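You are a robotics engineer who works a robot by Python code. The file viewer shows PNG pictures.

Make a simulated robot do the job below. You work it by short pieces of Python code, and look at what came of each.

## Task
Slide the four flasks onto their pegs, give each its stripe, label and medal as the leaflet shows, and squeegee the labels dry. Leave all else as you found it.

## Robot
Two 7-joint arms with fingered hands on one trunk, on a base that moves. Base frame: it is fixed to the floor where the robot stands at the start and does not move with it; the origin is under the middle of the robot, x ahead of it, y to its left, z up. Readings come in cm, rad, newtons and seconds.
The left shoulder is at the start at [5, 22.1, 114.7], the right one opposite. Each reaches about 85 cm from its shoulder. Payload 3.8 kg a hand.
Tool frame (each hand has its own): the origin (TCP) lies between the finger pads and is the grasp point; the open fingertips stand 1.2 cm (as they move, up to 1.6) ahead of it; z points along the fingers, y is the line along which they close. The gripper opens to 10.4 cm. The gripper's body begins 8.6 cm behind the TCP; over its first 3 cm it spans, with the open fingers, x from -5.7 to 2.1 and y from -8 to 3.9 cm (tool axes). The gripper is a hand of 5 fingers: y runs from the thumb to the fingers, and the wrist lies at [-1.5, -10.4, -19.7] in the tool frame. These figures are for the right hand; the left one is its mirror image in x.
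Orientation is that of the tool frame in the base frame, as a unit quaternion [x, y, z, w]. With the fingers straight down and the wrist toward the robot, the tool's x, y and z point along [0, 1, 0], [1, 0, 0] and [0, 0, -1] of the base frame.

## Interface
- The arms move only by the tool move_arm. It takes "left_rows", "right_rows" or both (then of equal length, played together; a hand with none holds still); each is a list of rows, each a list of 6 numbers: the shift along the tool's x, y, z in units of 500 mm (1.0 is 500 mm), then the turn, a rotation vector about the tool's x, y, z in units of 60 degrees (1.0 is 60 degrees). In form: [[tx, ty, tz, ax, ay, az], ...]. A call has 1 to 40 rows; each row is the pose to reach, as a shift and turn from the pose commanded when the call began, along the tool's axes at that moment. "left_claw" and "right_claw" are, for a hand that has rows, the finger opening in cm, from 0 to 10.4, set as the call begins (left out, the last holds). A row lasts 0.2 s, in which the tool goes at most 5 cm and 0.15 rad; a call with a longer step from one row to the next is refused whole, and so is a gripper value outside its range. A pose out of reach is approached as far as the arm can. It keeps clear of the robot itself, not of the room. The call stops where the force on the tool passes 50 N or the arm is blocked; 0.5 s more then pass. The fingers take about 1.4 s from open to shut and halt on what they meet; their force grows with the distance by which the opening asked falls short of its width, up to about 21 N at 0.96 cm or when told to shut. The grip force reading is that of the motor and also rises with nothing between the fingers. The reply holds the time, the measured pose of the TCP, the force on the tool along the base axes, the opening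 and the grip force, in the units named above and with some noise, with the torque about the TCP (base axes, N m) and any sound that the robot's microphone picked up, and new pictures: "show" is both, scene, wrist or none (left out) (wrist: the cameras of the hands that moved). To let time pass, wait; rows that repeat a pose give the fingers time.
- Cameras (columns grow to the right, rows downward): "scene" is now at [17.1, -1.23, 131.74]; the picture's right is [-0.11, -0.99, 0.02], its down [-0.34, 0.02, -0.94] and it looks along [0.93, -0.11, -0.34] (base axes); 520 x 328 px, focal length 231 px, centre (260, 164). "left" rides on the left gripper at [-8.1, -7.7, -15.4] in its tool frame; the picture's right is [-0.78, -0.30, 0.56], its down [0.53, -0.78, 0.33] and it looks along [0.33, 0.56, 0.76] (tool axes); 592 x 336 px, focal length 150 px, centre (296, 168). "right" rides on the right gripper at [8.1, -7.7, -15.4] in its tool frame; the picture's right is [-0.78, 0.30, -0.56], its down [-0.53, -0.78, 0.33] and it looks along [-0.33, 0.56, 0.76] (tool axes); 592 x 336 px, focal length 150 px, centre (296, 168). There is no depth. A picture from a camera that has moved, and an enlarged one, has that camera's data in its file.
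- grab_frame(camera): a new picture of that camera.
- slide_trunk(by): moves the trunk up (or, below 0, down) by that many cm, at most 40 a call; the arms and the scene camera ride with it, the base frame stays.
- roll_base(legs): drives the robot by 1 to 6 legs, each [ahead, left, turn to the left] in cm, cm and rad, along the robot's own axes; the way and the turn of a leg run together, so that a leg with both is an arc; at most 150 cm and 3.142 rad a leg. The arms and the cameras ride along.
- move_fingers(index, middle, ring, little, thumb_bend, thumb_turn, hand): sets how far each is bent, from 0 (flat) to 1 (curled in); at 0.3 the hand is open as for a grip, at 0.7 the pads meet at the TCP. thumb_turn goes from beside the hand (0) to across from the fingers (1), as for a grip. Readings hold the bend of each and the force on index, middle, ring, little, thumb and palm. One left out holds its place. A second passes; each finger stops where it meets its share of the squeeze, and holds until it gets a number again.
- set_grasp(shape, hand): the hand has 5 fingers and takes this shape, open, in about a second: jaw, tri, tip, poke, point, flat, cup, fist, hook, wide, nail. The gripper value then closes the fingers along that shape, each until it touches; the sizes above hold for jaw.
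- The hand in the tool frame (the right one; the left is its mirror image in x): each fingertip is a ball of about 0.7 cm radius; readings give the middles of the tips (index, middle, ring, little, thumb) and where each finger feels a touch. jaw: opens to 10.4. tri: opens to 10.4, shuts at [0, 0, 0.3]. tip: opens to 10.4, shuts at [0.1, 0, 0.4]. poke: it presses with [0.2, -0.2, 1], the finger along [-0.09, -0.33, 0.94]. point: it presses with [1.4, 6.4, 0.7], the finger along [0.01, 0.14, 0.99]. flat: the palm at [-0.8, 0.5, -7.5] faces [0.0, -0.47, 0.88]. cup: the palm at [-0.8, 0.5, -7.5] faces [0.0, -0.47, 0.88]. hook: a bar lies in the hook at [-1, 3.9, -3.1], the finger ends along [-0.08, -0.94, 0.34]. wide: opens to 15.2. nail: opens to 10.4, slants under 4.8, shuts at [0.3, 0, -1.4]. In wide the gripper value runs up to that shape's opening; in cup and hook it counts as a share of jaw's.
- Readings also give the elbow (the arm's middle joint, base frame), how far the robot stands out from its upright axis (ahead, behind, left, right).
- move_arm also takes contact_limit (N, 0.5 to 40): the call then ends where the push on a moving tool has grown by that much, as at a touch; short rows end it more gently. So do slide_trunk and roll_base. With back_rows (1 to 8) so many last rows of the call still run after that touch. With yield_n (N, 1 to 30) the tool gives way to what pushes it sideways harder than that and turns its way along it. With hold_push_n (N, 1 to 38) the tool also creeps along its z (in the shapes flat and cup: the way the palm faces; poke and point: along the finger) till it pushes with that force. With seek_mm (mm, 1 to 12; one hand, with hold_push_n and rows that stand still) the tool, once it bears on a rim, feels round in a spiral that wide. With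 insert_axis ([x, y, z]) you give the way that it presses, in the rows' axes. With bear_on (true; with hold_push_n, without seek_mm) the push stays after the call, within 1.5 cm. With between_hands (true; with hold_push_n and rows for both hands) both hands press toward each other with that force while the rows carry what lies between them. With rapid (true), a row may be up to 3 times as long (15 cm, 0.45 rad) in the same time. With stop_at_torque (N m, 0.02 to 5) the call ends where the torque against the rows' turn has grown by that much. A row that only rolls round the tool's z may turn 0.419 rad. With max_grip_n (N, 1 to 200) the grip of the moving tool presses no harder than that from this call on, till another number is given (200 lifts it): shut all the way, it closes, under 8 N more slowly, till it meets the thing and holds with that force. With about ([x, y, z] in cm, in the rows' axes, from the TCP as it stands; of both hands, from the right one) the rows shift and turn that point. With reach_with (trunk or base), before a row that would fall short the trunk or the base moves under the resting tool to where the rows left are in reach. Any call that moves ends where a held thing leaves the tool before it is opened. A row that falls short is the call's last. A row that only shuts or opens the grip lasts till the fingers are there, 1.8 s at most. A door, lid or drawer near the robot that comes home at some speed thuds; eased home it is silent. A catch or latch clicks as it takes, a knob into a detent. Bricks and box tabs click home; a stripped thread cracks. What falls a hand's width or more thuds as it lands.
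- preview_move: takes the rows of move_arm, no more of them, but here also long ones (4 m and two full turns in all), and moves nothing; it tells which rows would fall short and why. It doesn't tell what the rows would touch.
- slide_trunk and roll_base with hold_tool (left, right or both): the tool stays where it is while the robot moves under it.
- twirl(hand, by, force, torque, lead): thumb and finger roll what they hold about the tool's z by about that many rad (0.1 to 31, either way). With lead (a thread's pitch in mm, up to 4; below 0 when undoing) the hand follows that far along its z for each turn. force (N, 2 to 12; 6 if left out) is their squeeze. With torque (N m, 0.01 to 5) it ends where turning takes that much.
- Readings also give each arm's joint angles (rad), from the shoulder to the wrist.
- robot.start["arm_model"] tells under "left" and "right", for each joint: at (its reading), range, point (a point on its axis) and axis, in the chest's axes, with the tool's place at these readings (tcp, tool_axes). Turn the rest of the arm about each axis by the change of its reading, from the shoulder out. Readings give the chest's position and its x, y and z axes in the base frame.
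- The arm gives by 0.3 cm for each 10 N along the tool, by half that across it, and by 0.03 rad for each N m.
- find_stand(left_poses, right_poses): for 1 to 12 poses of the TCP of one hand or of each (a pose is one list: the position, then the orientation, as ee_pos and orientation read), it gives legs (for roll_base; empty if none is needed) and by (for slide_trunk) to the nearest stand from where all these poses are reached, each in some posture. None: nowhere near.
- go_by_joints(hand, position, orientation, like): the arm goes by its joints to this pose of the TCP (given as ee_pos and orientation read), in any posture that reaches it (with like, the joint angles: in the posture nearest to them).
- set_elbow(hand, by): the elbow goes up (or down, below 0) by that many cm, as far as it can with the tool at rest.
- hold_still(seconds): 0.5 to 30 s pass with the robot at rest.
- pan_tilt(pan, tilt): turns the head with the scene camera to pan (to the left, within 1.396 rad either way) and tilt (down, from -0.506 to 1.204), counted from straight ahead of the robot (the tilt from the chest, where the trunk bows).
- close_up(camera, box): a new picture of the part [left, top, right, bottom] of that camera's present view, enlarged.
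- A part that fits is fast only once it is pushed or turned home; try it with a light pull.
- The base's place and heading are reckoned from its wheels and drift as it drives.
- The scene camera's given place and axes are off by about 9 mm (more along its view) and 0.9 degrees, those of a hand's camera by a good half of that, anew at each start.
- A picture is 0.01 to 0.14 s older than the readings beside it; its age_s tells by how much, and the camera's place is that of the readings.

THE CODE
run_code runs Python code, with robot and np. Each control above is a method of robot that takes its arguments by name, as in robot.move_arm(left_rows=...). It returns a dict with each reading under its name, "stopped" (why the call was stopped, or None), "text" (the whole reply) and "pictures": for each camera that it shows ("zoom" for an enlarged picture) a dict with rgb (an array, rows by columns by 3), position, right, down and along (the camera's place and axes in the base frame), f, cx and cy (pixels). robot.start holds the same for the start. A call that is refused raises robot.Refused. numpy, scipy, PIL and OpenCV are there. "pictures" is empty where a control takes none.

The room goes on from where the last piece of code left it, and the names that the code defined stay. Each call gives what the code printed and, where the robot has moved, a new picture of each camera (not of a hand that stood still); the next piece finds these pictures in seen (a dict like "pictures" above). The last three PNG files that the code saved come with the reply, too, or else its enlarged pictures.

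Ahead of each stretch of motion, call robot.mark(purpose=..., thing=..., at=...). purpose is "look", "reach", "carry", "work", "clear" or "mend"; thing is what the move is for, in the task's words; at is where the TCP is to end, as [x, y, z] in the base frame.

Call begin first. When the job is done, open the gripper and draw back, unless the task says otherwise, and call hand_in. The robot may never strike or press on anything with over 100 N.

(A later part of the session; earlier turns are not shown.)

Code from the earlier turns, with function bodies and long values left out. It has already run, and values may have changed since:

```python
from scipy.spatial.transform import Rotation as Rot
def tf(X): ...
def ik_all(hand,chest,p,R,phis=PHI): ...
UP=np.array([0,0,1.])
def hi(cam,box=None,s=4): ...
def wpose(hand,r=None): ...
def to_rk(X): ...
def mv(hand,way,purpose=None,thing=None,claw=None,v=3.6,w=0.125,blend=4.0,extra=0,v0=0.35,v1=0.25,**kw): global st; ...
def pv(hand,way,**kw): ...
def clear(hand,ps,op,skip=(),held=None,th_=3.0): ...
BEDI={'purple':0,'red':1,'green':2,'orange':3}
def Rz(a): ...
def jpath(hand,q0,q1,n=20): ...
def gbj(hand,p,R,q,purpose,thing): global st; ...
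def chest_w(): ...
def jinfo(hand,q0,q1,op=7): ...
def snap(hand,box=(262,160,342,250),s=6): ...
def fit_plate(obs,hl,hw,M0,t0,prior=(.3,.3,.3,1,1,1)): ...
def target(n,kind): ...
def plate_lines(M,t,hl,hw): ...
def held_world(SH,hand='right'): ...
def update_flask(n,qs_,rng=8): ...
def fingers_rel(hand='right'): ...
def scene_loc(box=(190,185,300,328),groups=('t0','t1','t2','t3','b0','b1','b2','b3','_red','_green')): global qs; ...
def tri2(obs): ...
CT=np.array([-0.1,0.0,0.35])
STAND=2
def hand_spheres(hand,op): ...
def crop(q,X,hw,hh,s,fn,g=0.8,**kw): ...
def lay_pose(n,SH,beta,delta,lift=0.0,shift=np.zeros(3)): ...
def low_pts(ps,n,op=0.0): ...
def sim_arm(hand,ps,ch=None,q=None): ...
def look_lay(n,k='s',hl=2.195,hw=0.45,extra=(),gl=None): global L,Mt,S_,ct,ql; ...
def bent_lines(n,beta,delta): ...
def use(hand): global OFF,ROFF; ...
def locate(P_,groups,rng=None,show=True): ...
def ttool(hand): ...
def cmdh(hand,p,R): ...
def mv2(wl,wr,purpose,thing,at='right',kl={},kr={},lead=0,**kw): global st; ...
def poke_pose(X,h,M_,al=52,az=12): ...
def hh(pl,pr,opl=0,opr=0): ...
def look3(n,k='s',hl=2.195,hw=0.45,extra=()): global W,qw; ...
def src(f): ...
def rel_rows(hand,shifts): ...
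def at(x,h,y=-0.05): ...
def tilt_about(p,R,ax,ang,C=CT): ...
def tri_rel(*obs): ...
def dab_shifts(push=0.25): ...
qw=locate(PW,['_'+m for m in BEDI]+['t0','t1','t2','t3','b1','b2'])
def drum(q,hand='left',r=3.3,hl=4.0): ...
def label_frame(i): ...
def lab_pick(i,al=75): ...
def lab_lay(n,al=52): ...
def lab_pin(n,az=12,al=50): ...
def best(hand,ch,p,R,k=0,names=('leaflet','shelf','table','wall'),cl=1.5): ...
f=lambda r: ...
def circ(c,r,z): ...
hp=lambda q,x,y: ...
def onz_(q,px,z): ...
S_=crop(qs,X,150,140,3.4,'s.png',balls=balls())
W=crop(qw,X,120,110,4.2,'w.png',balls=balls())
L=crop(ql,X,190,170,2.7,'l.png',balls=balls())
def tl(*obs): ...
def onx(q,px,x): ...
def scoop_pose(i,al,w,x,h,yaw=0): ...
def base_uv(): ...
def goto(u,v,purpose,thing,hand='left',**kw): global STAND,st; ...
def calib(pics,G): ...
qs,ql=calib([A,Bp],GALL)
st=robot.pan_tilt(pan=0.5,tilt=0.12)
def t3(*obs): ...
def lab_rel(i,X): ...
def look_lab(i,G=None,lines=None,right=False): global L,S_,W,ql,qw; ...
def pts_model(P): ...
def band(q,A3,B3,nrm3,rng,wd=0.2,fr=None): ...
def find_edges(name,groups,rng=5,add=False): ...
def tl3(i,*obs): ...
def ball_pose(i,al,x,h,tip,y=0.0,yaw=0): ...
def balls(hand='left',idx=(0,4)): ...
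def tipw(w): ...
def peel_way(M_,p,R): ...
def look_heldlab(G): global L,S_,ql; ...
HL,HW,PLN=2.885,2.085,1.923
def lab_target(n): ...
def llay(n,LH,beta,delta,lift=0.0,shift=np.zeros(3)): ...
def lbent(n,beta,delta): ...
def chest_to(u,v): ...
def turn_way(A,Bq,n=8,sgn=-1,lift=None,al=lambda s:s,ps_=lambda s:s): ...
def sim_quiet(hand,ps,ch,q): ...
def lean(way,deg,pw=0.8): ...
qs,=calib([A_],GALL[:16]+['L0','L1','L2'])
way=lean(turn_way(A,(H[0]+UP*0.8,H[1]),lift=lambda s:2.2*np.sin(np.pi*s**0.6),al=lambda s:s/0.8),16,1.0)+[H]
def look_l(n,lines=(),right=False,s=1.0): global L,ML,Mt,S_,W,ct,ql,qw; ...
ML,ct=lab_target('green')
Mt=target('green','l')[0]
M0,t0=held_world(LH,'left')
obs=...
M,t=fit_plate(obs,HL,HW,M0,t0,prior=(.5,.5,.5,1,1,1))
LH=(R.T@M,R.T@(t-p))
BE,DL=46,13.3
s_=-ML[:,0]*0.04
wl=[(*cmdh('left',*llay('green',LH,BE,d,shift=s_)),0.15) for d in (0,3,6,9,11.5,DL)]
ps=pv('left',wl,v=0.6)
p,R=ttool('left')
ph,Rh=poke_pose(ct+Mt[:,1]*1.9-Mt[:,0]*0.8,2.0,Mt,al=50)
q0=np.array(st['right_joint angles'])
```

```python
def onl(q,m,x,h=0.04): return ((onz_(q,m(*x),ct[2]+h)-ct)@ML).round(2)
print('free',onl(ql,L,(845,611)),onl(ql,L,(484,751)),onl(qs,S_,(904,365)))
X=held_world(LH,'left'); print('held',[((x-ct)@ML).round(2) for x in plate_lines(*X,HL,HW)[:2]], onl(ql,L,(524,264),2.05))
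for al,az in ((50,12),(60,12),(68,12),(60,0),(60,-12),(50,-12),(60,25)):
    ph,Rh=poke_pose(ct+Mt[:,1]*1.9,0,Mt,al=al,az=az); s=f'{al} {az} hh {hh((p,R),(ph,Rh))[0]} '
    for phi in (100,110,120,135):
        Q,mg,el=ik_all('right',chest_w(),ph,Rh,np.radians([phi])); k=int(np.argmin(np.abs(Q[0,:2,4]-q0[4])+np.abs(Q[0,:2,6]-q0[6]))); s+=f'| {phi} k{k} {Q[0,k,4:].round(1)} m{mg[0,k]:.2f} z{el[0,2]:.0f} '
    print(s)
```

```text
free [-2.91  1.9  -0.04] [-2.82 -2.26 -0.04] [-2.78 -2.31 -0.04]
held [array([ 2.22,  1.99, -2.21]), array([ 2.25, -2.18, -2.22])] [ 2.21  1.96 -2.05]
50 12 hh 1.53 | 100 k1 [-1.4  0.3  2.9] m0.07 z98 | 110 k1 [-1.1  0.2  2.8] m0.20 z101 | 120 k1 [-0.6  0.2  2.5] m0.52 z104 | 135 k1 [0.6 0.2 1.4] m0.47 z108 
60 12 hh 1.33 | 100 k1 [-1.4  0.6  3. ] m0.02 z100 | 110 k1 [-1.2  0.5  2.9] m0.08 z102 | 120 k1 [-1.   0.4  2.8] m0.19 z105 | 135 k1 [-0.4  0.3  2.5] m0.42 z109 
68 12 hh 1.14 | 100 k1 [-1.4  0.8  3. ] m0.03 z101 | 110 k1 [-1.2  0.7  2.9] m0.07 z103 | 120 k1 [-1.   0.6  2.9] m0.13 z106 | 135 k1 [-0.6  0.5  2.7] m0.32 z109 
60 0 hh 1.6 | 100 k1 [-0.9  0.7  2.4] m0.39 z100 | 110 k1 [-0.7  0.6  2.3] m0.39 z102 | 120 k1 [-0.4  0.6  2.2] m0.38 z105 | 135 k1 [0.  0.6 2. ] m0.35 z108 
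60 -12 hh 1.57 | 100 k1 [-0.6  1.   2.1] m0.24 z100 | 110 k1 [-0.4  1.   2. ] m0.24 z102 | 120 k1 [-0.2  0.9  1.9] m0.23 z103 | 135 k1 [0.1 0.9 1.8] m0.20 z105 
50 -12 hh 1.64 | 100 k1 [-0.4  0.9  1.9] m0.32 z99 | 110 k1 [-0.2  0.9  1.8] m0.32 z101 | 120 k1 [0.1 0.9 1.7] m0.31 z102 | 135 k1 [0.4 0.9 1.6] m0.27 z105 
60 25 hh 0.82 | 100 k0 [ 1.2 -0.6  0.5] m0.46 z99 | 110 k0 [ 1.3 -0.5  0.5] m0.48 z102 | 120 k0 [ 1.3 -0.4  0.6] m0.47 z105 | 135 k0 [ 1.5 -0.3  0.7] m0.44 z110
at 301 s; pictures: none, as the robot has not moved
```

```python
def nudge(hand,d,yaw=0.0,C=CT,**kw):
    p,R=wpose(hand); X=p+R@C; Q=Rz(np.radians(yaw)); return [(X+d-Q@R@C,Q@R)]
mv('left',nudge('left',ML[:,1]*0.12-ML[:,0]*0.04,1.1),'carry','pear label',v=0.15)
ph,Rh=cmdh('right',*poke_pose(ct+Mt[:,1]*1.95,1.6,Mt,al=55,az=0))
Q,mg,el=ik_all('right',chest_w(),ph,Rh,np.radians([122])); qh=Q[0,1]; js=jpath('right',q0,qh,14)
print(qh.round(2),jinfo('right',q0,qh,0),[hh(ttool('left'),x)[0] for x in js]); clear('right',js,0); print([to_rk(a).round(1).tolist() for a,b in js])
```

```text
t=301.7 stop=None left rk=[-12.24  -4.66   5.96] F=[0.5, -0.5, 0.8] T=[-0.01, -0.01, 0.01] w=0.0 gf=3.4 ff=[5.3, 0.0, 0.0, 0.1, 4.8, 0.0] el=[ 29.  -0. 101.] q=[2.162, 1.178, -1.251, 1.944, 1.815, -1.901, -2.234]
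   | left_touch: [[-0.11, -0.2, 0.29], -, -, -, [-0.05, -0.31, 0.28]]
   | left joints allow a turn about the tool's z of: [1.047, -2.269]
   rows 2 err [ 0.12  0.05 -0.02] [-0.     0.002  0.004]
[ 2.25  0.01 -1.77  1.13 -0.2   0.55  2.04] (np.float64(5.5), np.float64(0.0), 1.0) [18.15, 17.21, 16.19, 14.95, 13.64, 12.13, 10.63, 9.2, 7.72, 6.1, 4.75, 3.71, 2.89, 1.7]
clearance {'orange': (2.4, 11, [0.1, -0.7, 0.3]), 'green': (1.0, 13, [0.1, -0.7, 0.3])}
[[-22.5, -29.8, 11.2], [-20.2, -29.1, 11.2], [-18.0, -28.0, 11.1], [-16.0, -26.7, 11.0], [-14.3, -25.2, 10.8], [-12.8, -23.5, 10.6], [-11.4, -21.5, 10.3], [-10.4, -19.4, 10.0], [-9.5, -17.1, 9.6], [-8.8, -14.8, 9.1], [-8.4, -12.4, 8.6], [-8.2, -10.0, 8.1], [-8.2, -7.6, 7.4], [-8.3, -5.2, 6.8]]
at 302 s; pictures: scene
```

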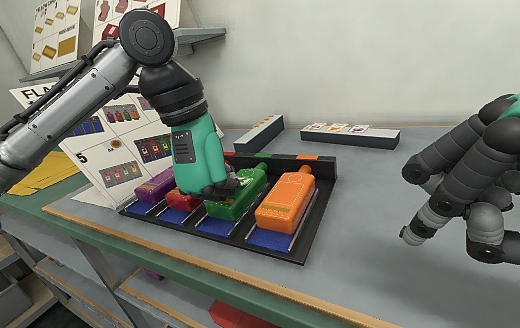

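```python
gbj('right',ph,Rh,qh,'reach','pear label')
look_l('green',lambda:lbent('green',BE,DL),right=True)
```

```text
t=304.1 stop=None right rk=[-8.34 -5.14  6.84] F=[0.3, -0.6, 0.6] T=[-0.01, 0.0, 0.02] w=0.01 gf=0.0 ff=[0.0, 0.0, 0.0, 0.0, 0.0, 0.1] el=[ 43. -68. 105.] q=[2.255, 0.009, -1.766, 1.124, -0.206, 0.555, 2.053]
   | left_touch: [[-0.12, -0.22, 0.31], -, -, -, [-0.07, -0.2, 0.25]]
locate 133 rms 0.57 true [-12.4   -4.52   5.75] off [ 0.05  0.04 -0.19] [-0.    -0.001 -0.   ]
locate 68 rms 0.51 true [-8.26 -5.1   6.68] off [ 0.08  0.04 -0.15] [-0.002 -0.     0.001]
right tip (left,far,down) [-0.22  1.94 -2.12]
at 304 s; pictures: scene, right, l.png, s.png, w.png
```

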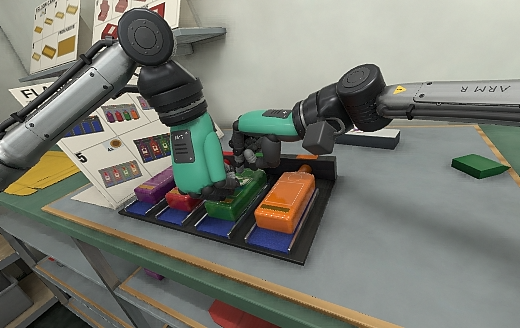

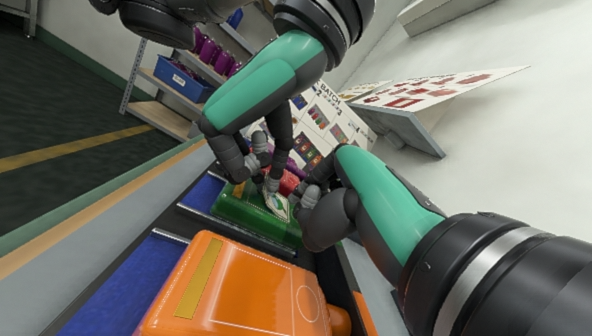

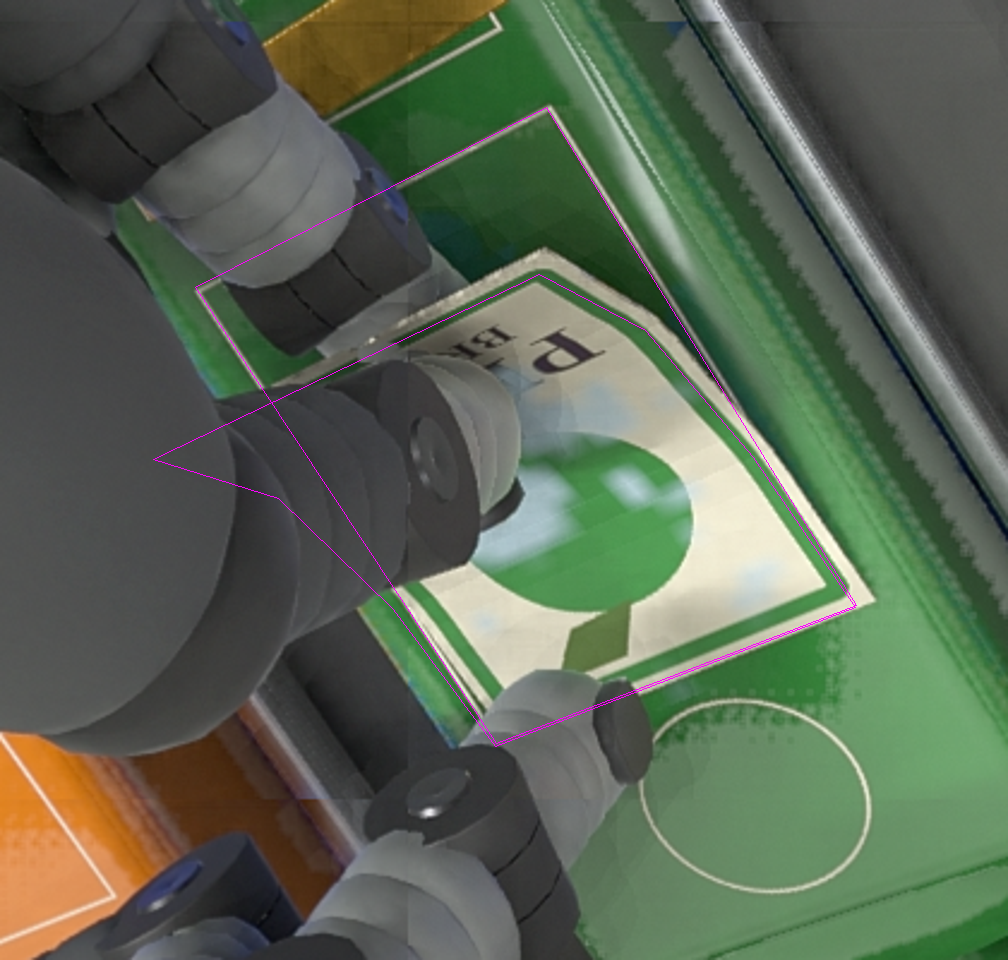

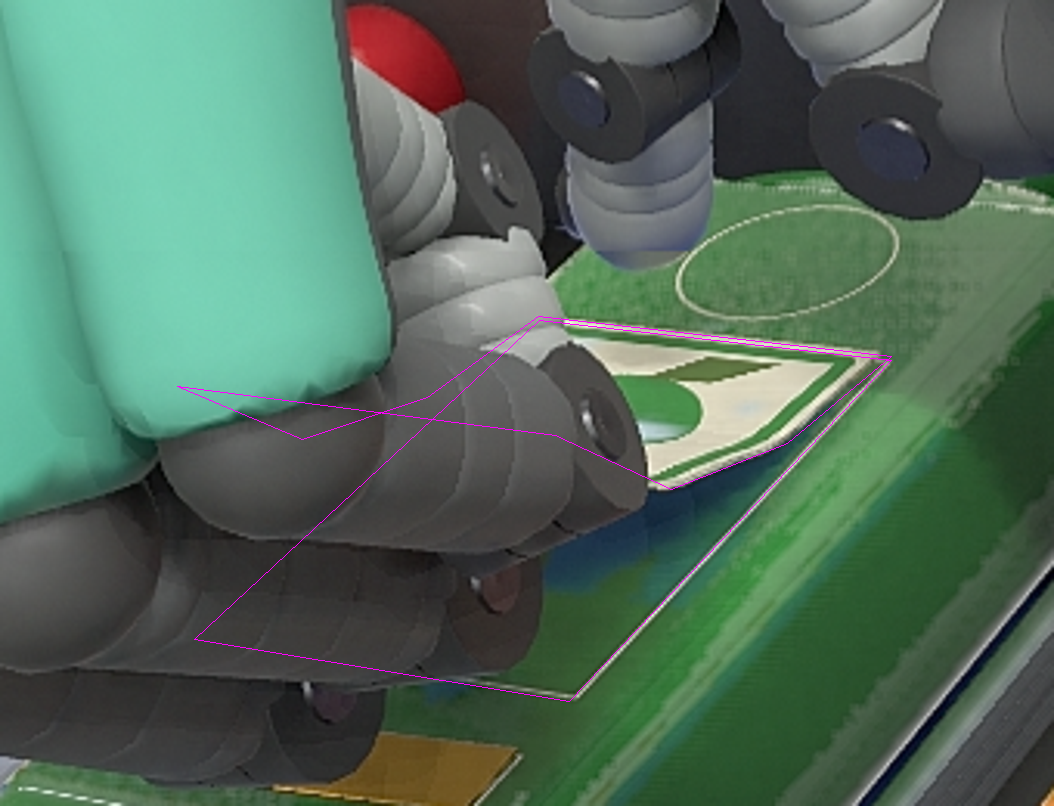

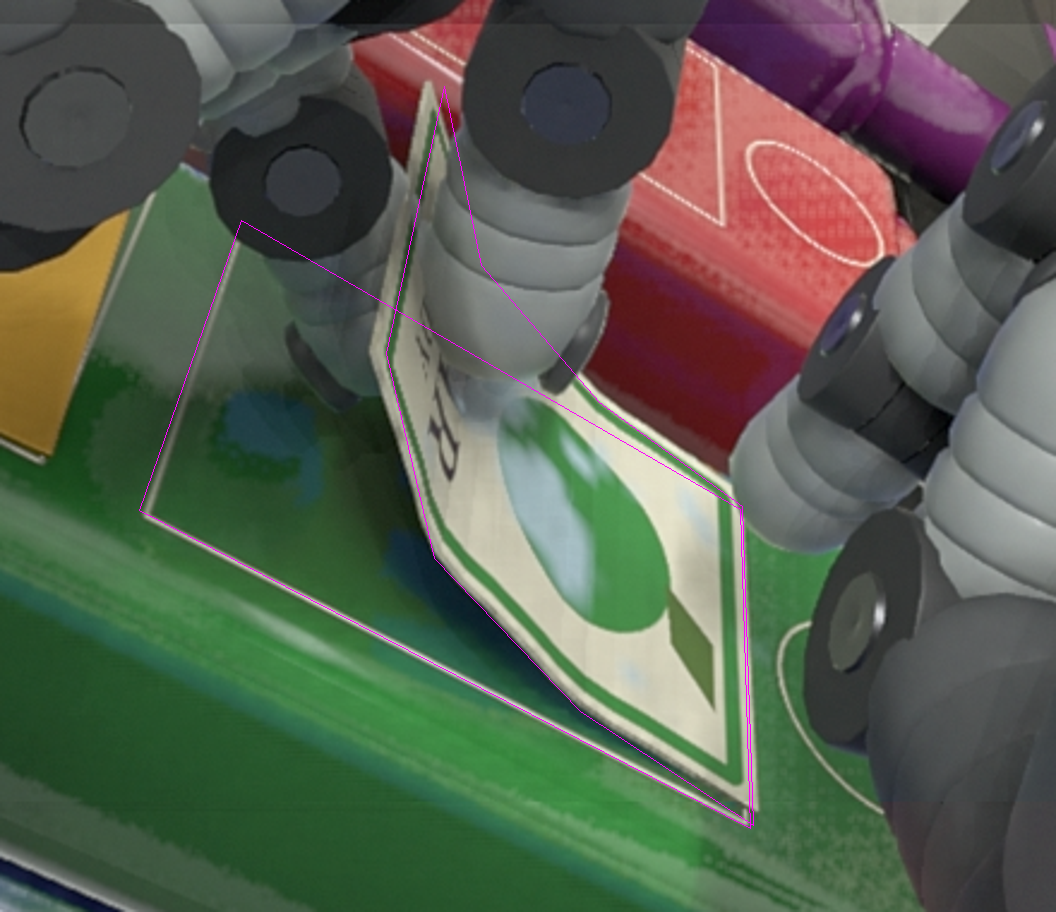

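```python
print('free',onl(ql,L,(876,599)),onl(qs,S_,(879,352)),onl(qw,W,(759,811)))
def trl(*obs): X=tri2([(q,m(*x)) for q,m,x in obs]); return ((X-ct)@ML).round(2)
print('held left',trl((ql,L,(543,247)),(qw,W,(428,81))))
mv('left',nudge('left',-ML[:,1]*0.15-ML[:,0]*0.03),'carry','pear label',v=0.15)
look_l('green',lambda:lbent('green',BE,DL),right=True)
```

```text
free [-2.87  2.31 -0.04] [-2.95 -1.91 -0.04] [-2.95 -1.89 -0.04]
held left [ 2.32  2.2  -2.16]
t=304.7 stop=None left rk=[-12.4   -4.64   5.9 ] F=[-0.8, 0.5, 0.6] T=[0.01, 0.04, 0.03] w=0.0 gf=4.1 ff=[4.7, 0.1, 0.1, 0.1, 4.4, 0.0] el=[ 29.  -0. 101.] q=[2.192, 1.182, -1.285, 1.943, 1.82, -1.89, -2.236]
   | left_touch: [[-0.07, -0.18, 0.4], -, -, -, [-0.07, -0.13, 0.33]]
   | left joints allow a turn about the tool's z of: [1.047, -2.269]
   rows 3 err [ 0.02  0.07 -0.04] [ 0.  0. -0.]
locate 134 rms 0.49 true [-12.36  -4.58   5.7 ] off [ 0.04  0.07 -0.2 ] [ 0.    -0.002 -0.001]
locate 64 rms 0.49 true [-8.32 -5.18  6.75] off [ 0.02 -0.01 -0.09] [-0.003  0.001 -0.002]
right tip (left,far,down) [-0.3   1.88 -2.19]
at 305 s; pictures: scene, l.png, s.png, w.png
```

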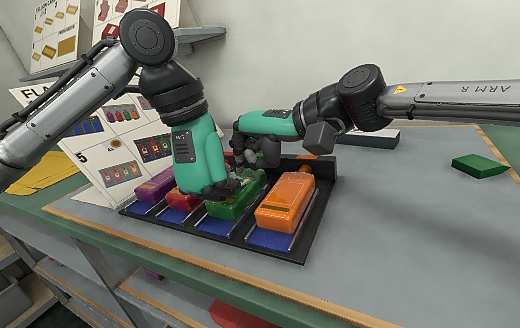

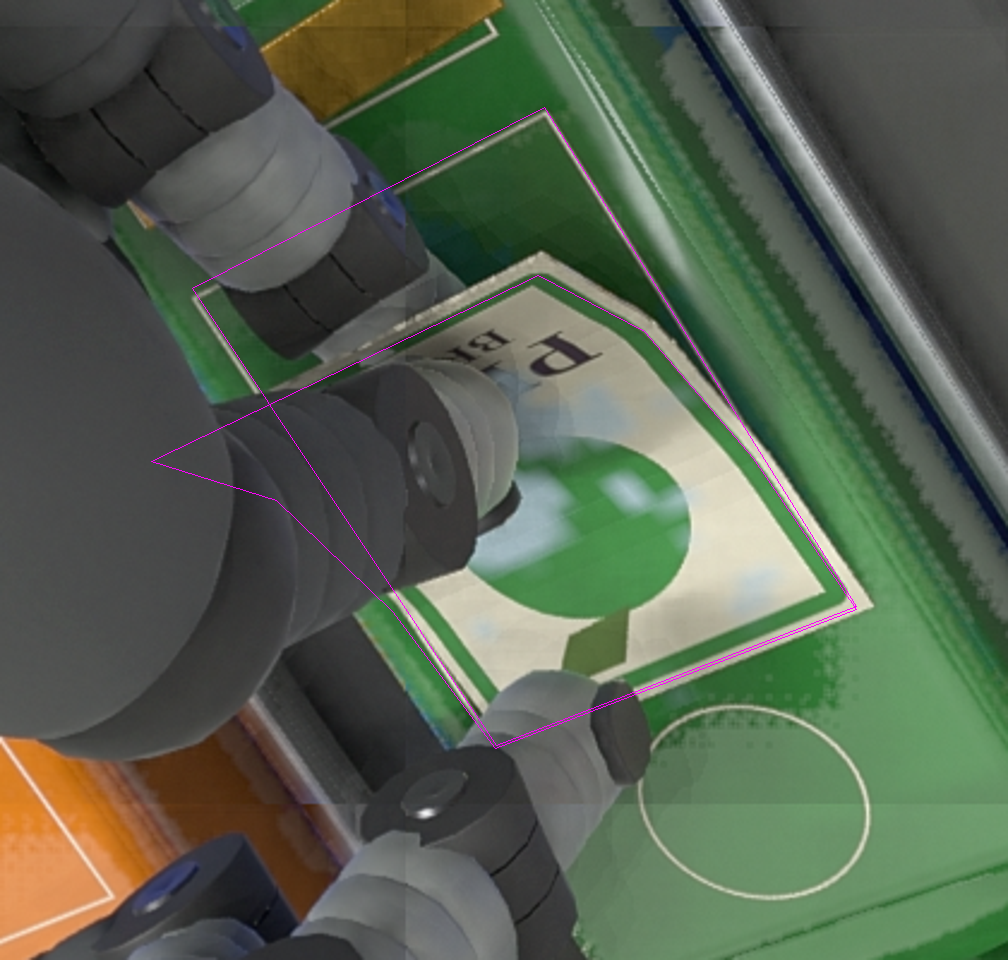

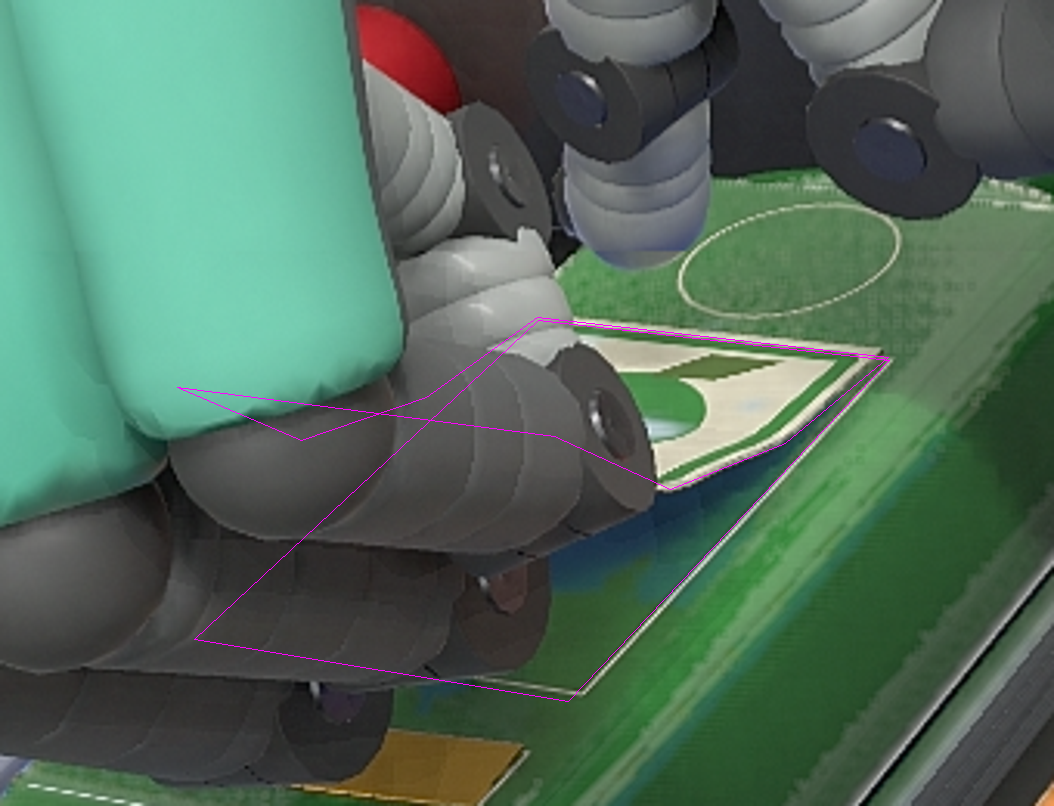

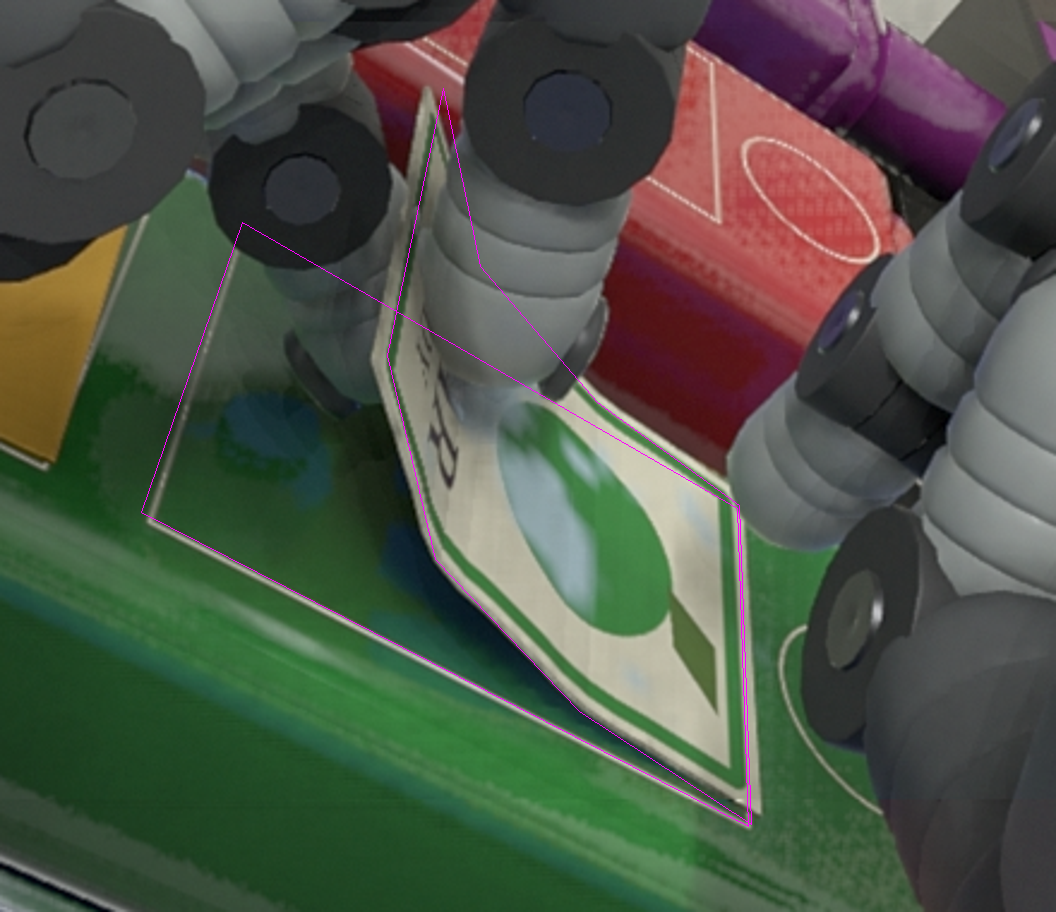

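```python
update_flask('green',[ql,qs,qw]); ML,ct=lab_target('green'); Mt=target('green','l')[0]
print('free',onl(ql,L,(874,605)),onl(qs,S_,(881,349)),onl(qw,W,(762,813)),'held left',trl((ql,L,(542,252)),(qw,W,(427,86))))
print(st['left_finger forces'],st['left_touch'])
```

```text
green 71 rms 0.54 [-9.988 -4.664 -0.014] -> [-9.967 -4.674 -0.005]
free [-2.91  2.25 -0.04] [-2.98 -1.94 -0.04] [-2.96 -1.91 -0.04] held left [ 2.3   2.21 -2.15]
[4.7, 0.1, 0.1, 0.1, 4.4, 0.0] [[-0.07, -0.18, 0.4], None, None, None, [-0.07, -0.13, 0.33]]
at 305 s; pictures: none, as the robot has not moved
```

```python
mv('left',nudge('left',-ML[:,1]*0.13+UP*0.15-ML[:,0]*0.06,-0.4),'carry','pear label',v=0.15)
look_l('green',lambda:lbent('green',BE,DL-0.8),right=True)
```

```text
t=305.4 stop=None left rk=[-12.27  -4.86   6.01] F=[-0.2, -0.2, -0.4] T=[0.0, -0.01, 0.01] w=0.0 gf=4.0 ff=[4.8, 0.0, 0.1, 0.0, 4.4, 0.1] el=[ 29.  -1. 101.] q=[2.194, 1.175, -1.281, 1.939, 1.824, -1.894, -2.241]
   | left_touch: [[-0.1, -0.23, 0.28], -, -, -, [-0.13, -0.23, 0.38]]
   | left joints allow a turn about the tool's z of: [1.047, -2.269]
   rows 3 err [ 0.08 -0.09 -0.04] [ 0.    -0.001  0.002]
locate 130 rms 0.49 true [-12.3   -4.75   5.87] off [-0.04  0.11 -0.14] [-0.001 -0.001 -0.005]
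locate 59 rms 0.44 true [-8.28 -5.19  6.75] off [ 0.03 -0.01 -0.09] [-0.004  0.001 -0.002]
right tip (left,far,down) [-0.32  1.89 -2.19]
at 305 s; pictures: scene, l.png, s.png, w.png
```

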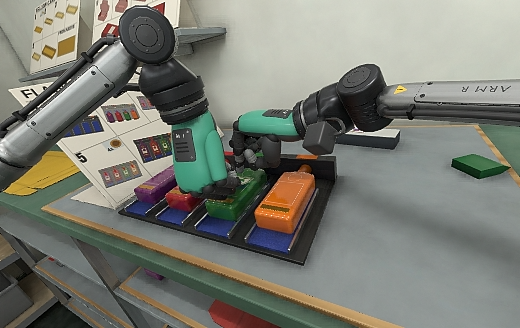

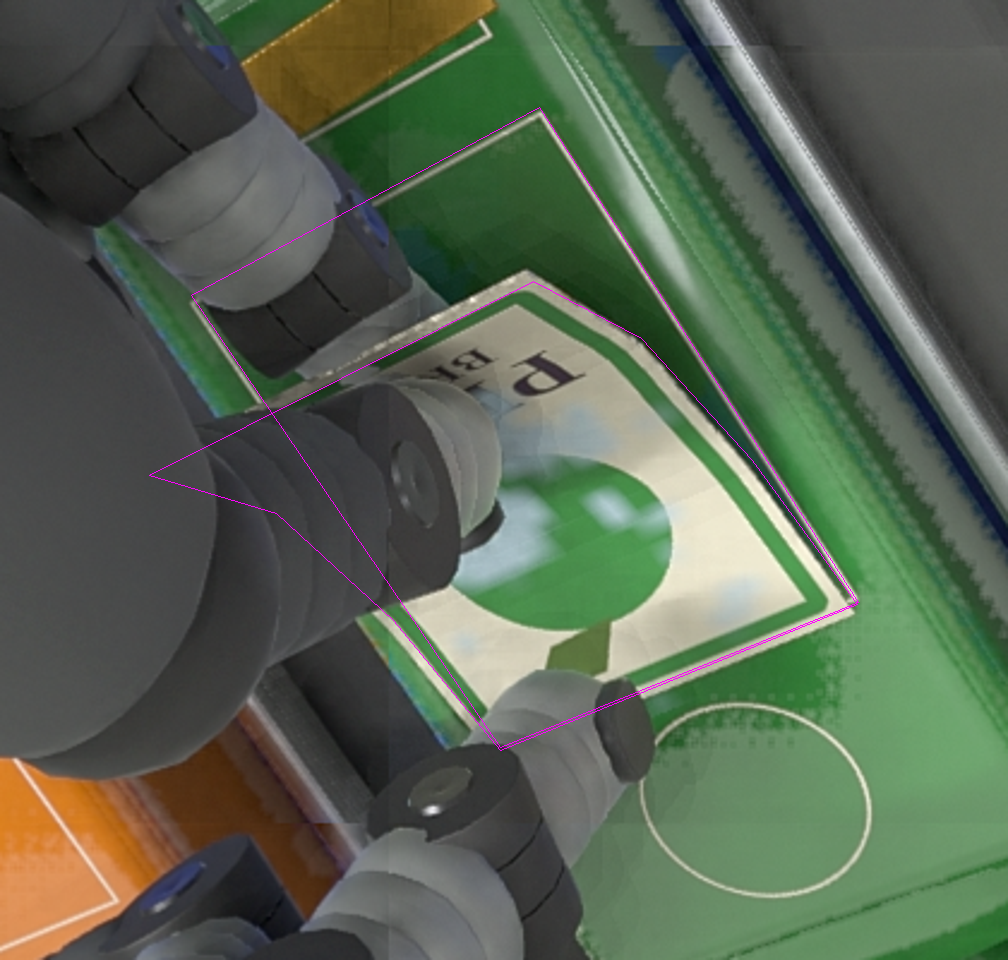

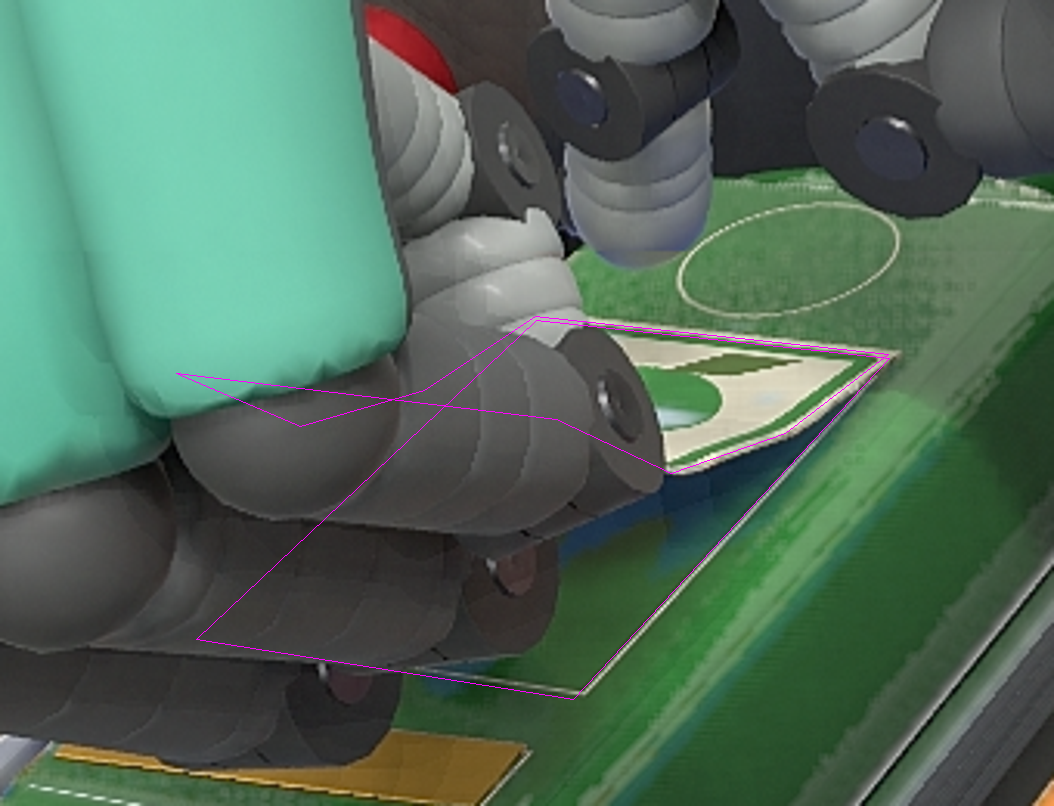

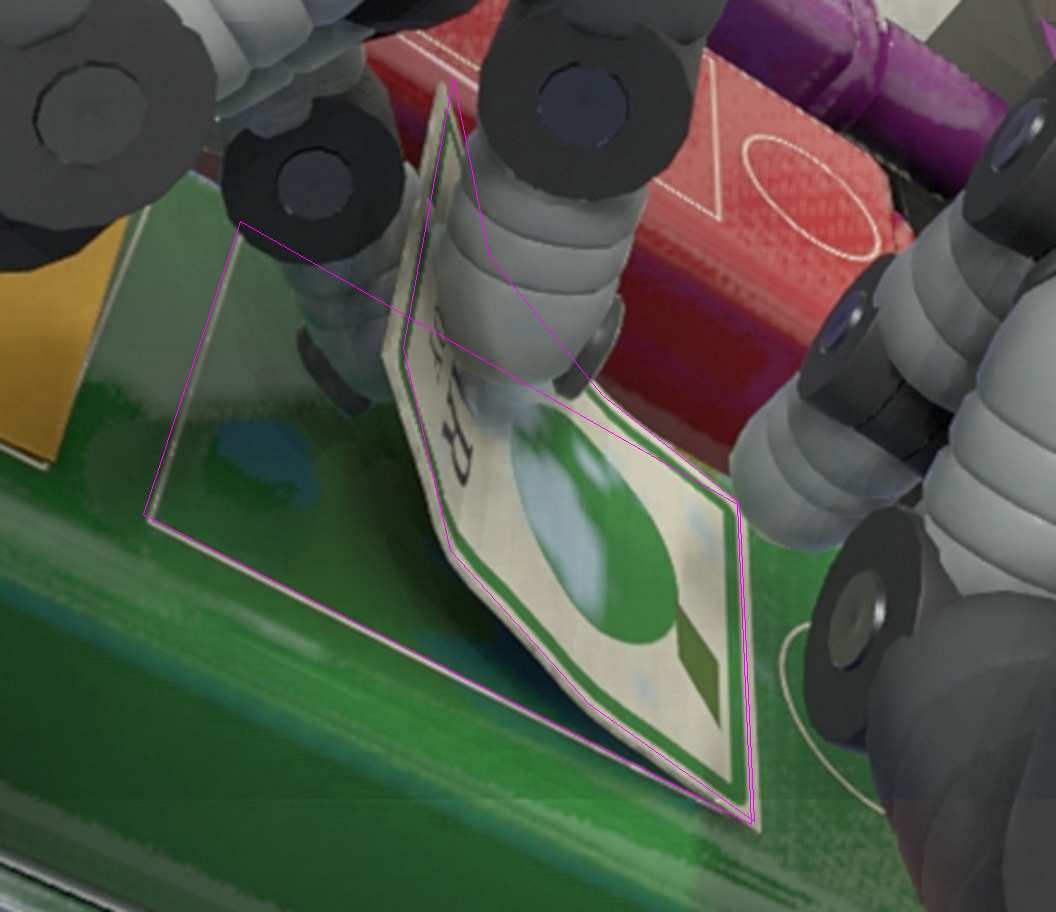

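```python
def pin_pose(x,y,h): return cmdh('right',*poke_pose(ct+Mt[:,0]*x+Mt[:,1]*y,h,Mt,al=55,az=0))
mv('right',[(*pin_pose(0.05,1.92,0.6),0.3),pin_pose(0.1,1.92,-0.65)],'work','pear label',v=0.55,v1=0.3,extra=3)
look_l('green',right=True); fingers_rel('right')
```

```text
t=307.7 stop=None right rk=[-8.48 -5.07  4.99] F=[-0.5, -1.7, 7.5] T=[0.03, 0.01, -0.02] w=0.01 gf=0.2 ff=[7.7, 0.1, 0.1, 0.1, 0.1, 0.0] el=[ 44. -68. 104.] q=[2.213, 0.016, -1.761, 1.145, -0.215, 0.531, 2.009]
   | left_mean force: [0.62, 0.87, -0.53]
   | left_touch: [[-0.1, -0.22, 0.29], -, -, -, [-0.06, -0.17, 0.24]]
   | right_mean force: [-0.45, -1.25, 7.37]
   | right_touch: [[0.25, -0.02, 0.84], -, -, -, -]
   | right joints allow a turn about the tool's z of: [1.047, -0.524]
   rows 9 err [-0.07 -0.05  0.34] [ 0.004 -0.003 -0.002]
locate 124 rms 0.42 true [-12.35  -4.78   5.88] off [-0.05  0.1  -0.14] [ 0.    -0.002 -0.002]
locate 59 rms 0.42 true [-8.48 -5.1   5.03] off [ 0.   -0.03  0.04] [-0.002  0.002 -0.001]
right tip (left,far,down) [-0.1   1.79 -0.53]
index [-0.1   1.79 -0.53]
middle [-3.44  2.84 -4.28]
ring [-4.15  4.44 -4.75]
little [-4.61  5.59 -5.22]
thumb [-3.01  1.32 -3.87]
touch [0.05 1.72 0.03]
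at 308 s; pictures: scene, right, l.png, s.png, w.png
```

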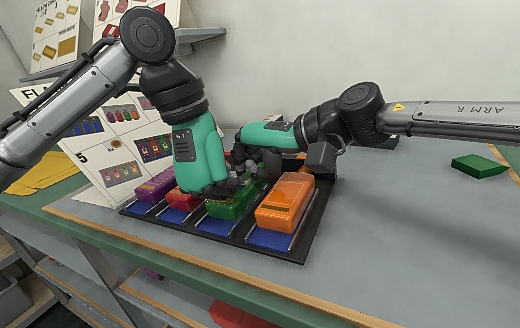

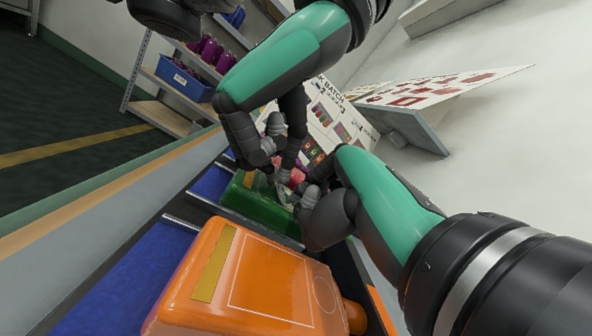

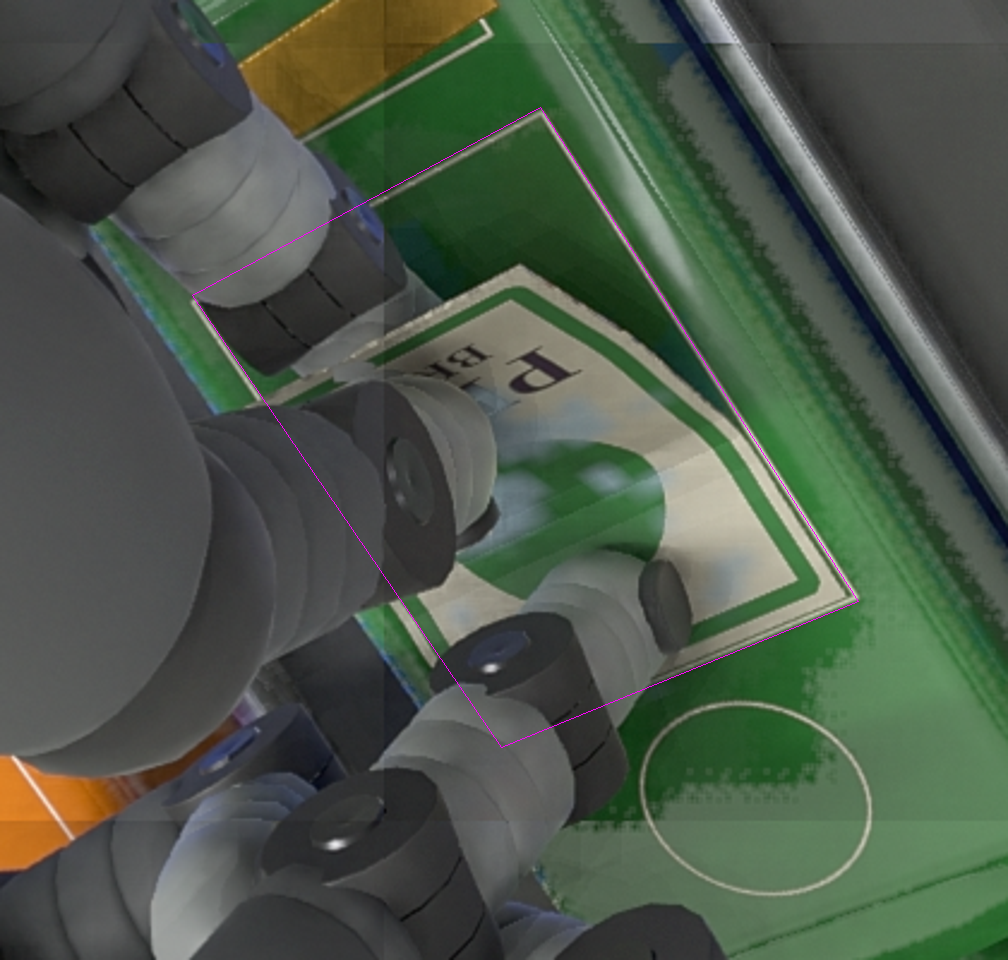

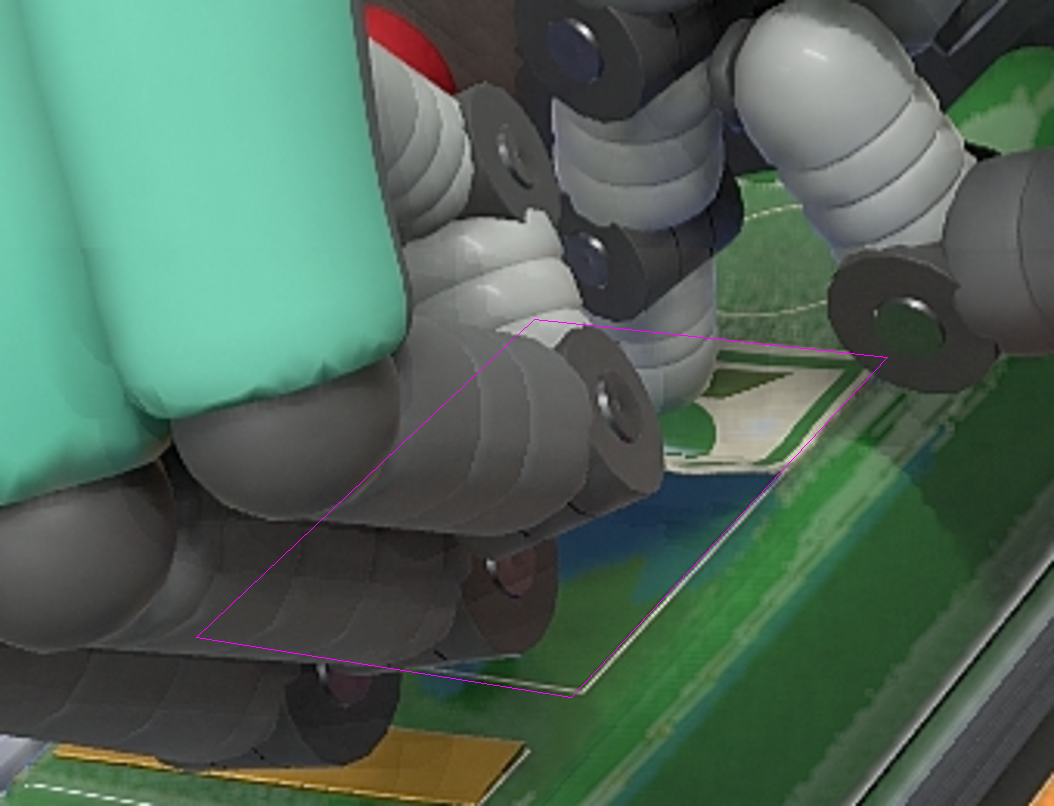

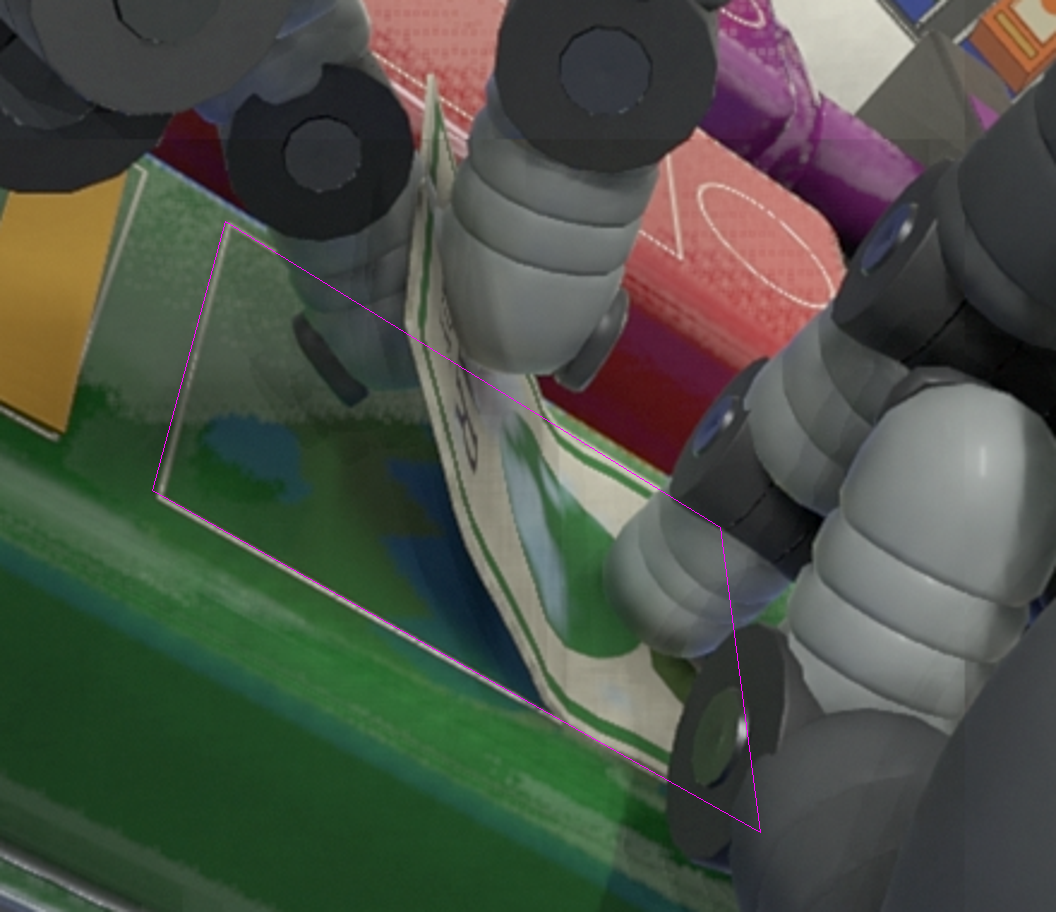

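```python
p,R=wpose('left')
mv('left',[(p+ML[:,0]*0.1+UP*0.35,R,0.05),(p+ML[:,0]*0.45+UP*0.4,R)],'clear','pear label',claw=0.8,v=0.2,v0=0.6,v1=0.3,contact_limit=6)
look_l('green',right=True); fingers_rel('left'); print(st['left_finger forces'],st['right_finger forces'],st['right_wrist_force'])
```

```text
t=309.3 stop=stopped in row 5 (left hand): the force on the tool changed by as much as was asked; the commanded pose now lies on the row's line, as far along as the tool got left rk=[-12.5   -4.95   6.46] F=[0.4, -0.4, -1.1] T=[0.02, -0.05, -0.01] w=1.5 gf=0.0 ff=[0.4, 0.0, 0.0, 0.0, 0.0, 0.0] el=[ 30.   0. 101.] q=[2.197, 1.171, -1.274, 1.936, 1.829, -1.902, -2.238]
   | left_touch: [[-0.05, 0.72, 0.1], -, -, -, -]
   | right_touch: [[0.22, -0.35, 0.75], -, -, -, -]
   | left joints allow a turn about the tool's z of: [1.047, -2.269]
   | stopped in row 5 (left hand): the force on the tool changed by as much as was asked; the commanded pose now lies on the row's line, as far along as the tool got
   rows 5 err [ 0.26 -0.07  0.04] [ 0.001 -0.001  0.003]
locate 103 rms 0.42 true [-12.48  -4.82   6.31] off [ 0.02  0.13 -0.15] [-0.    -0.001 -0.005]
locate 38 rms 0.58 true [-8.67 -5.04  5.15] off [-0.05 -0.03 -0.15] [-0.003  0.001 -0.003]
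right tip (left,far,down) [-0.23  1.58 -0.46]
index [-0.16 -2.81 -0.75]
middle [-0.87 -5.13 -5.68]
ring [-2.57 -5.39 -6.69]
little [-3.75 -5.59 -7.24]
thumb [-0.06 -1.04 -2.56]
touch [-0.17 -2.5  -1.39]
[0.4, 0.0, 0.0, 0.0, 0.0, 0.0] [2.6, 0.0, 0.0, 0.1, 0.1, 0.0] [-0.9, -0.4, 2.9]
at 310 s; pictures: scene, left, l.png, s.png, w.png
```

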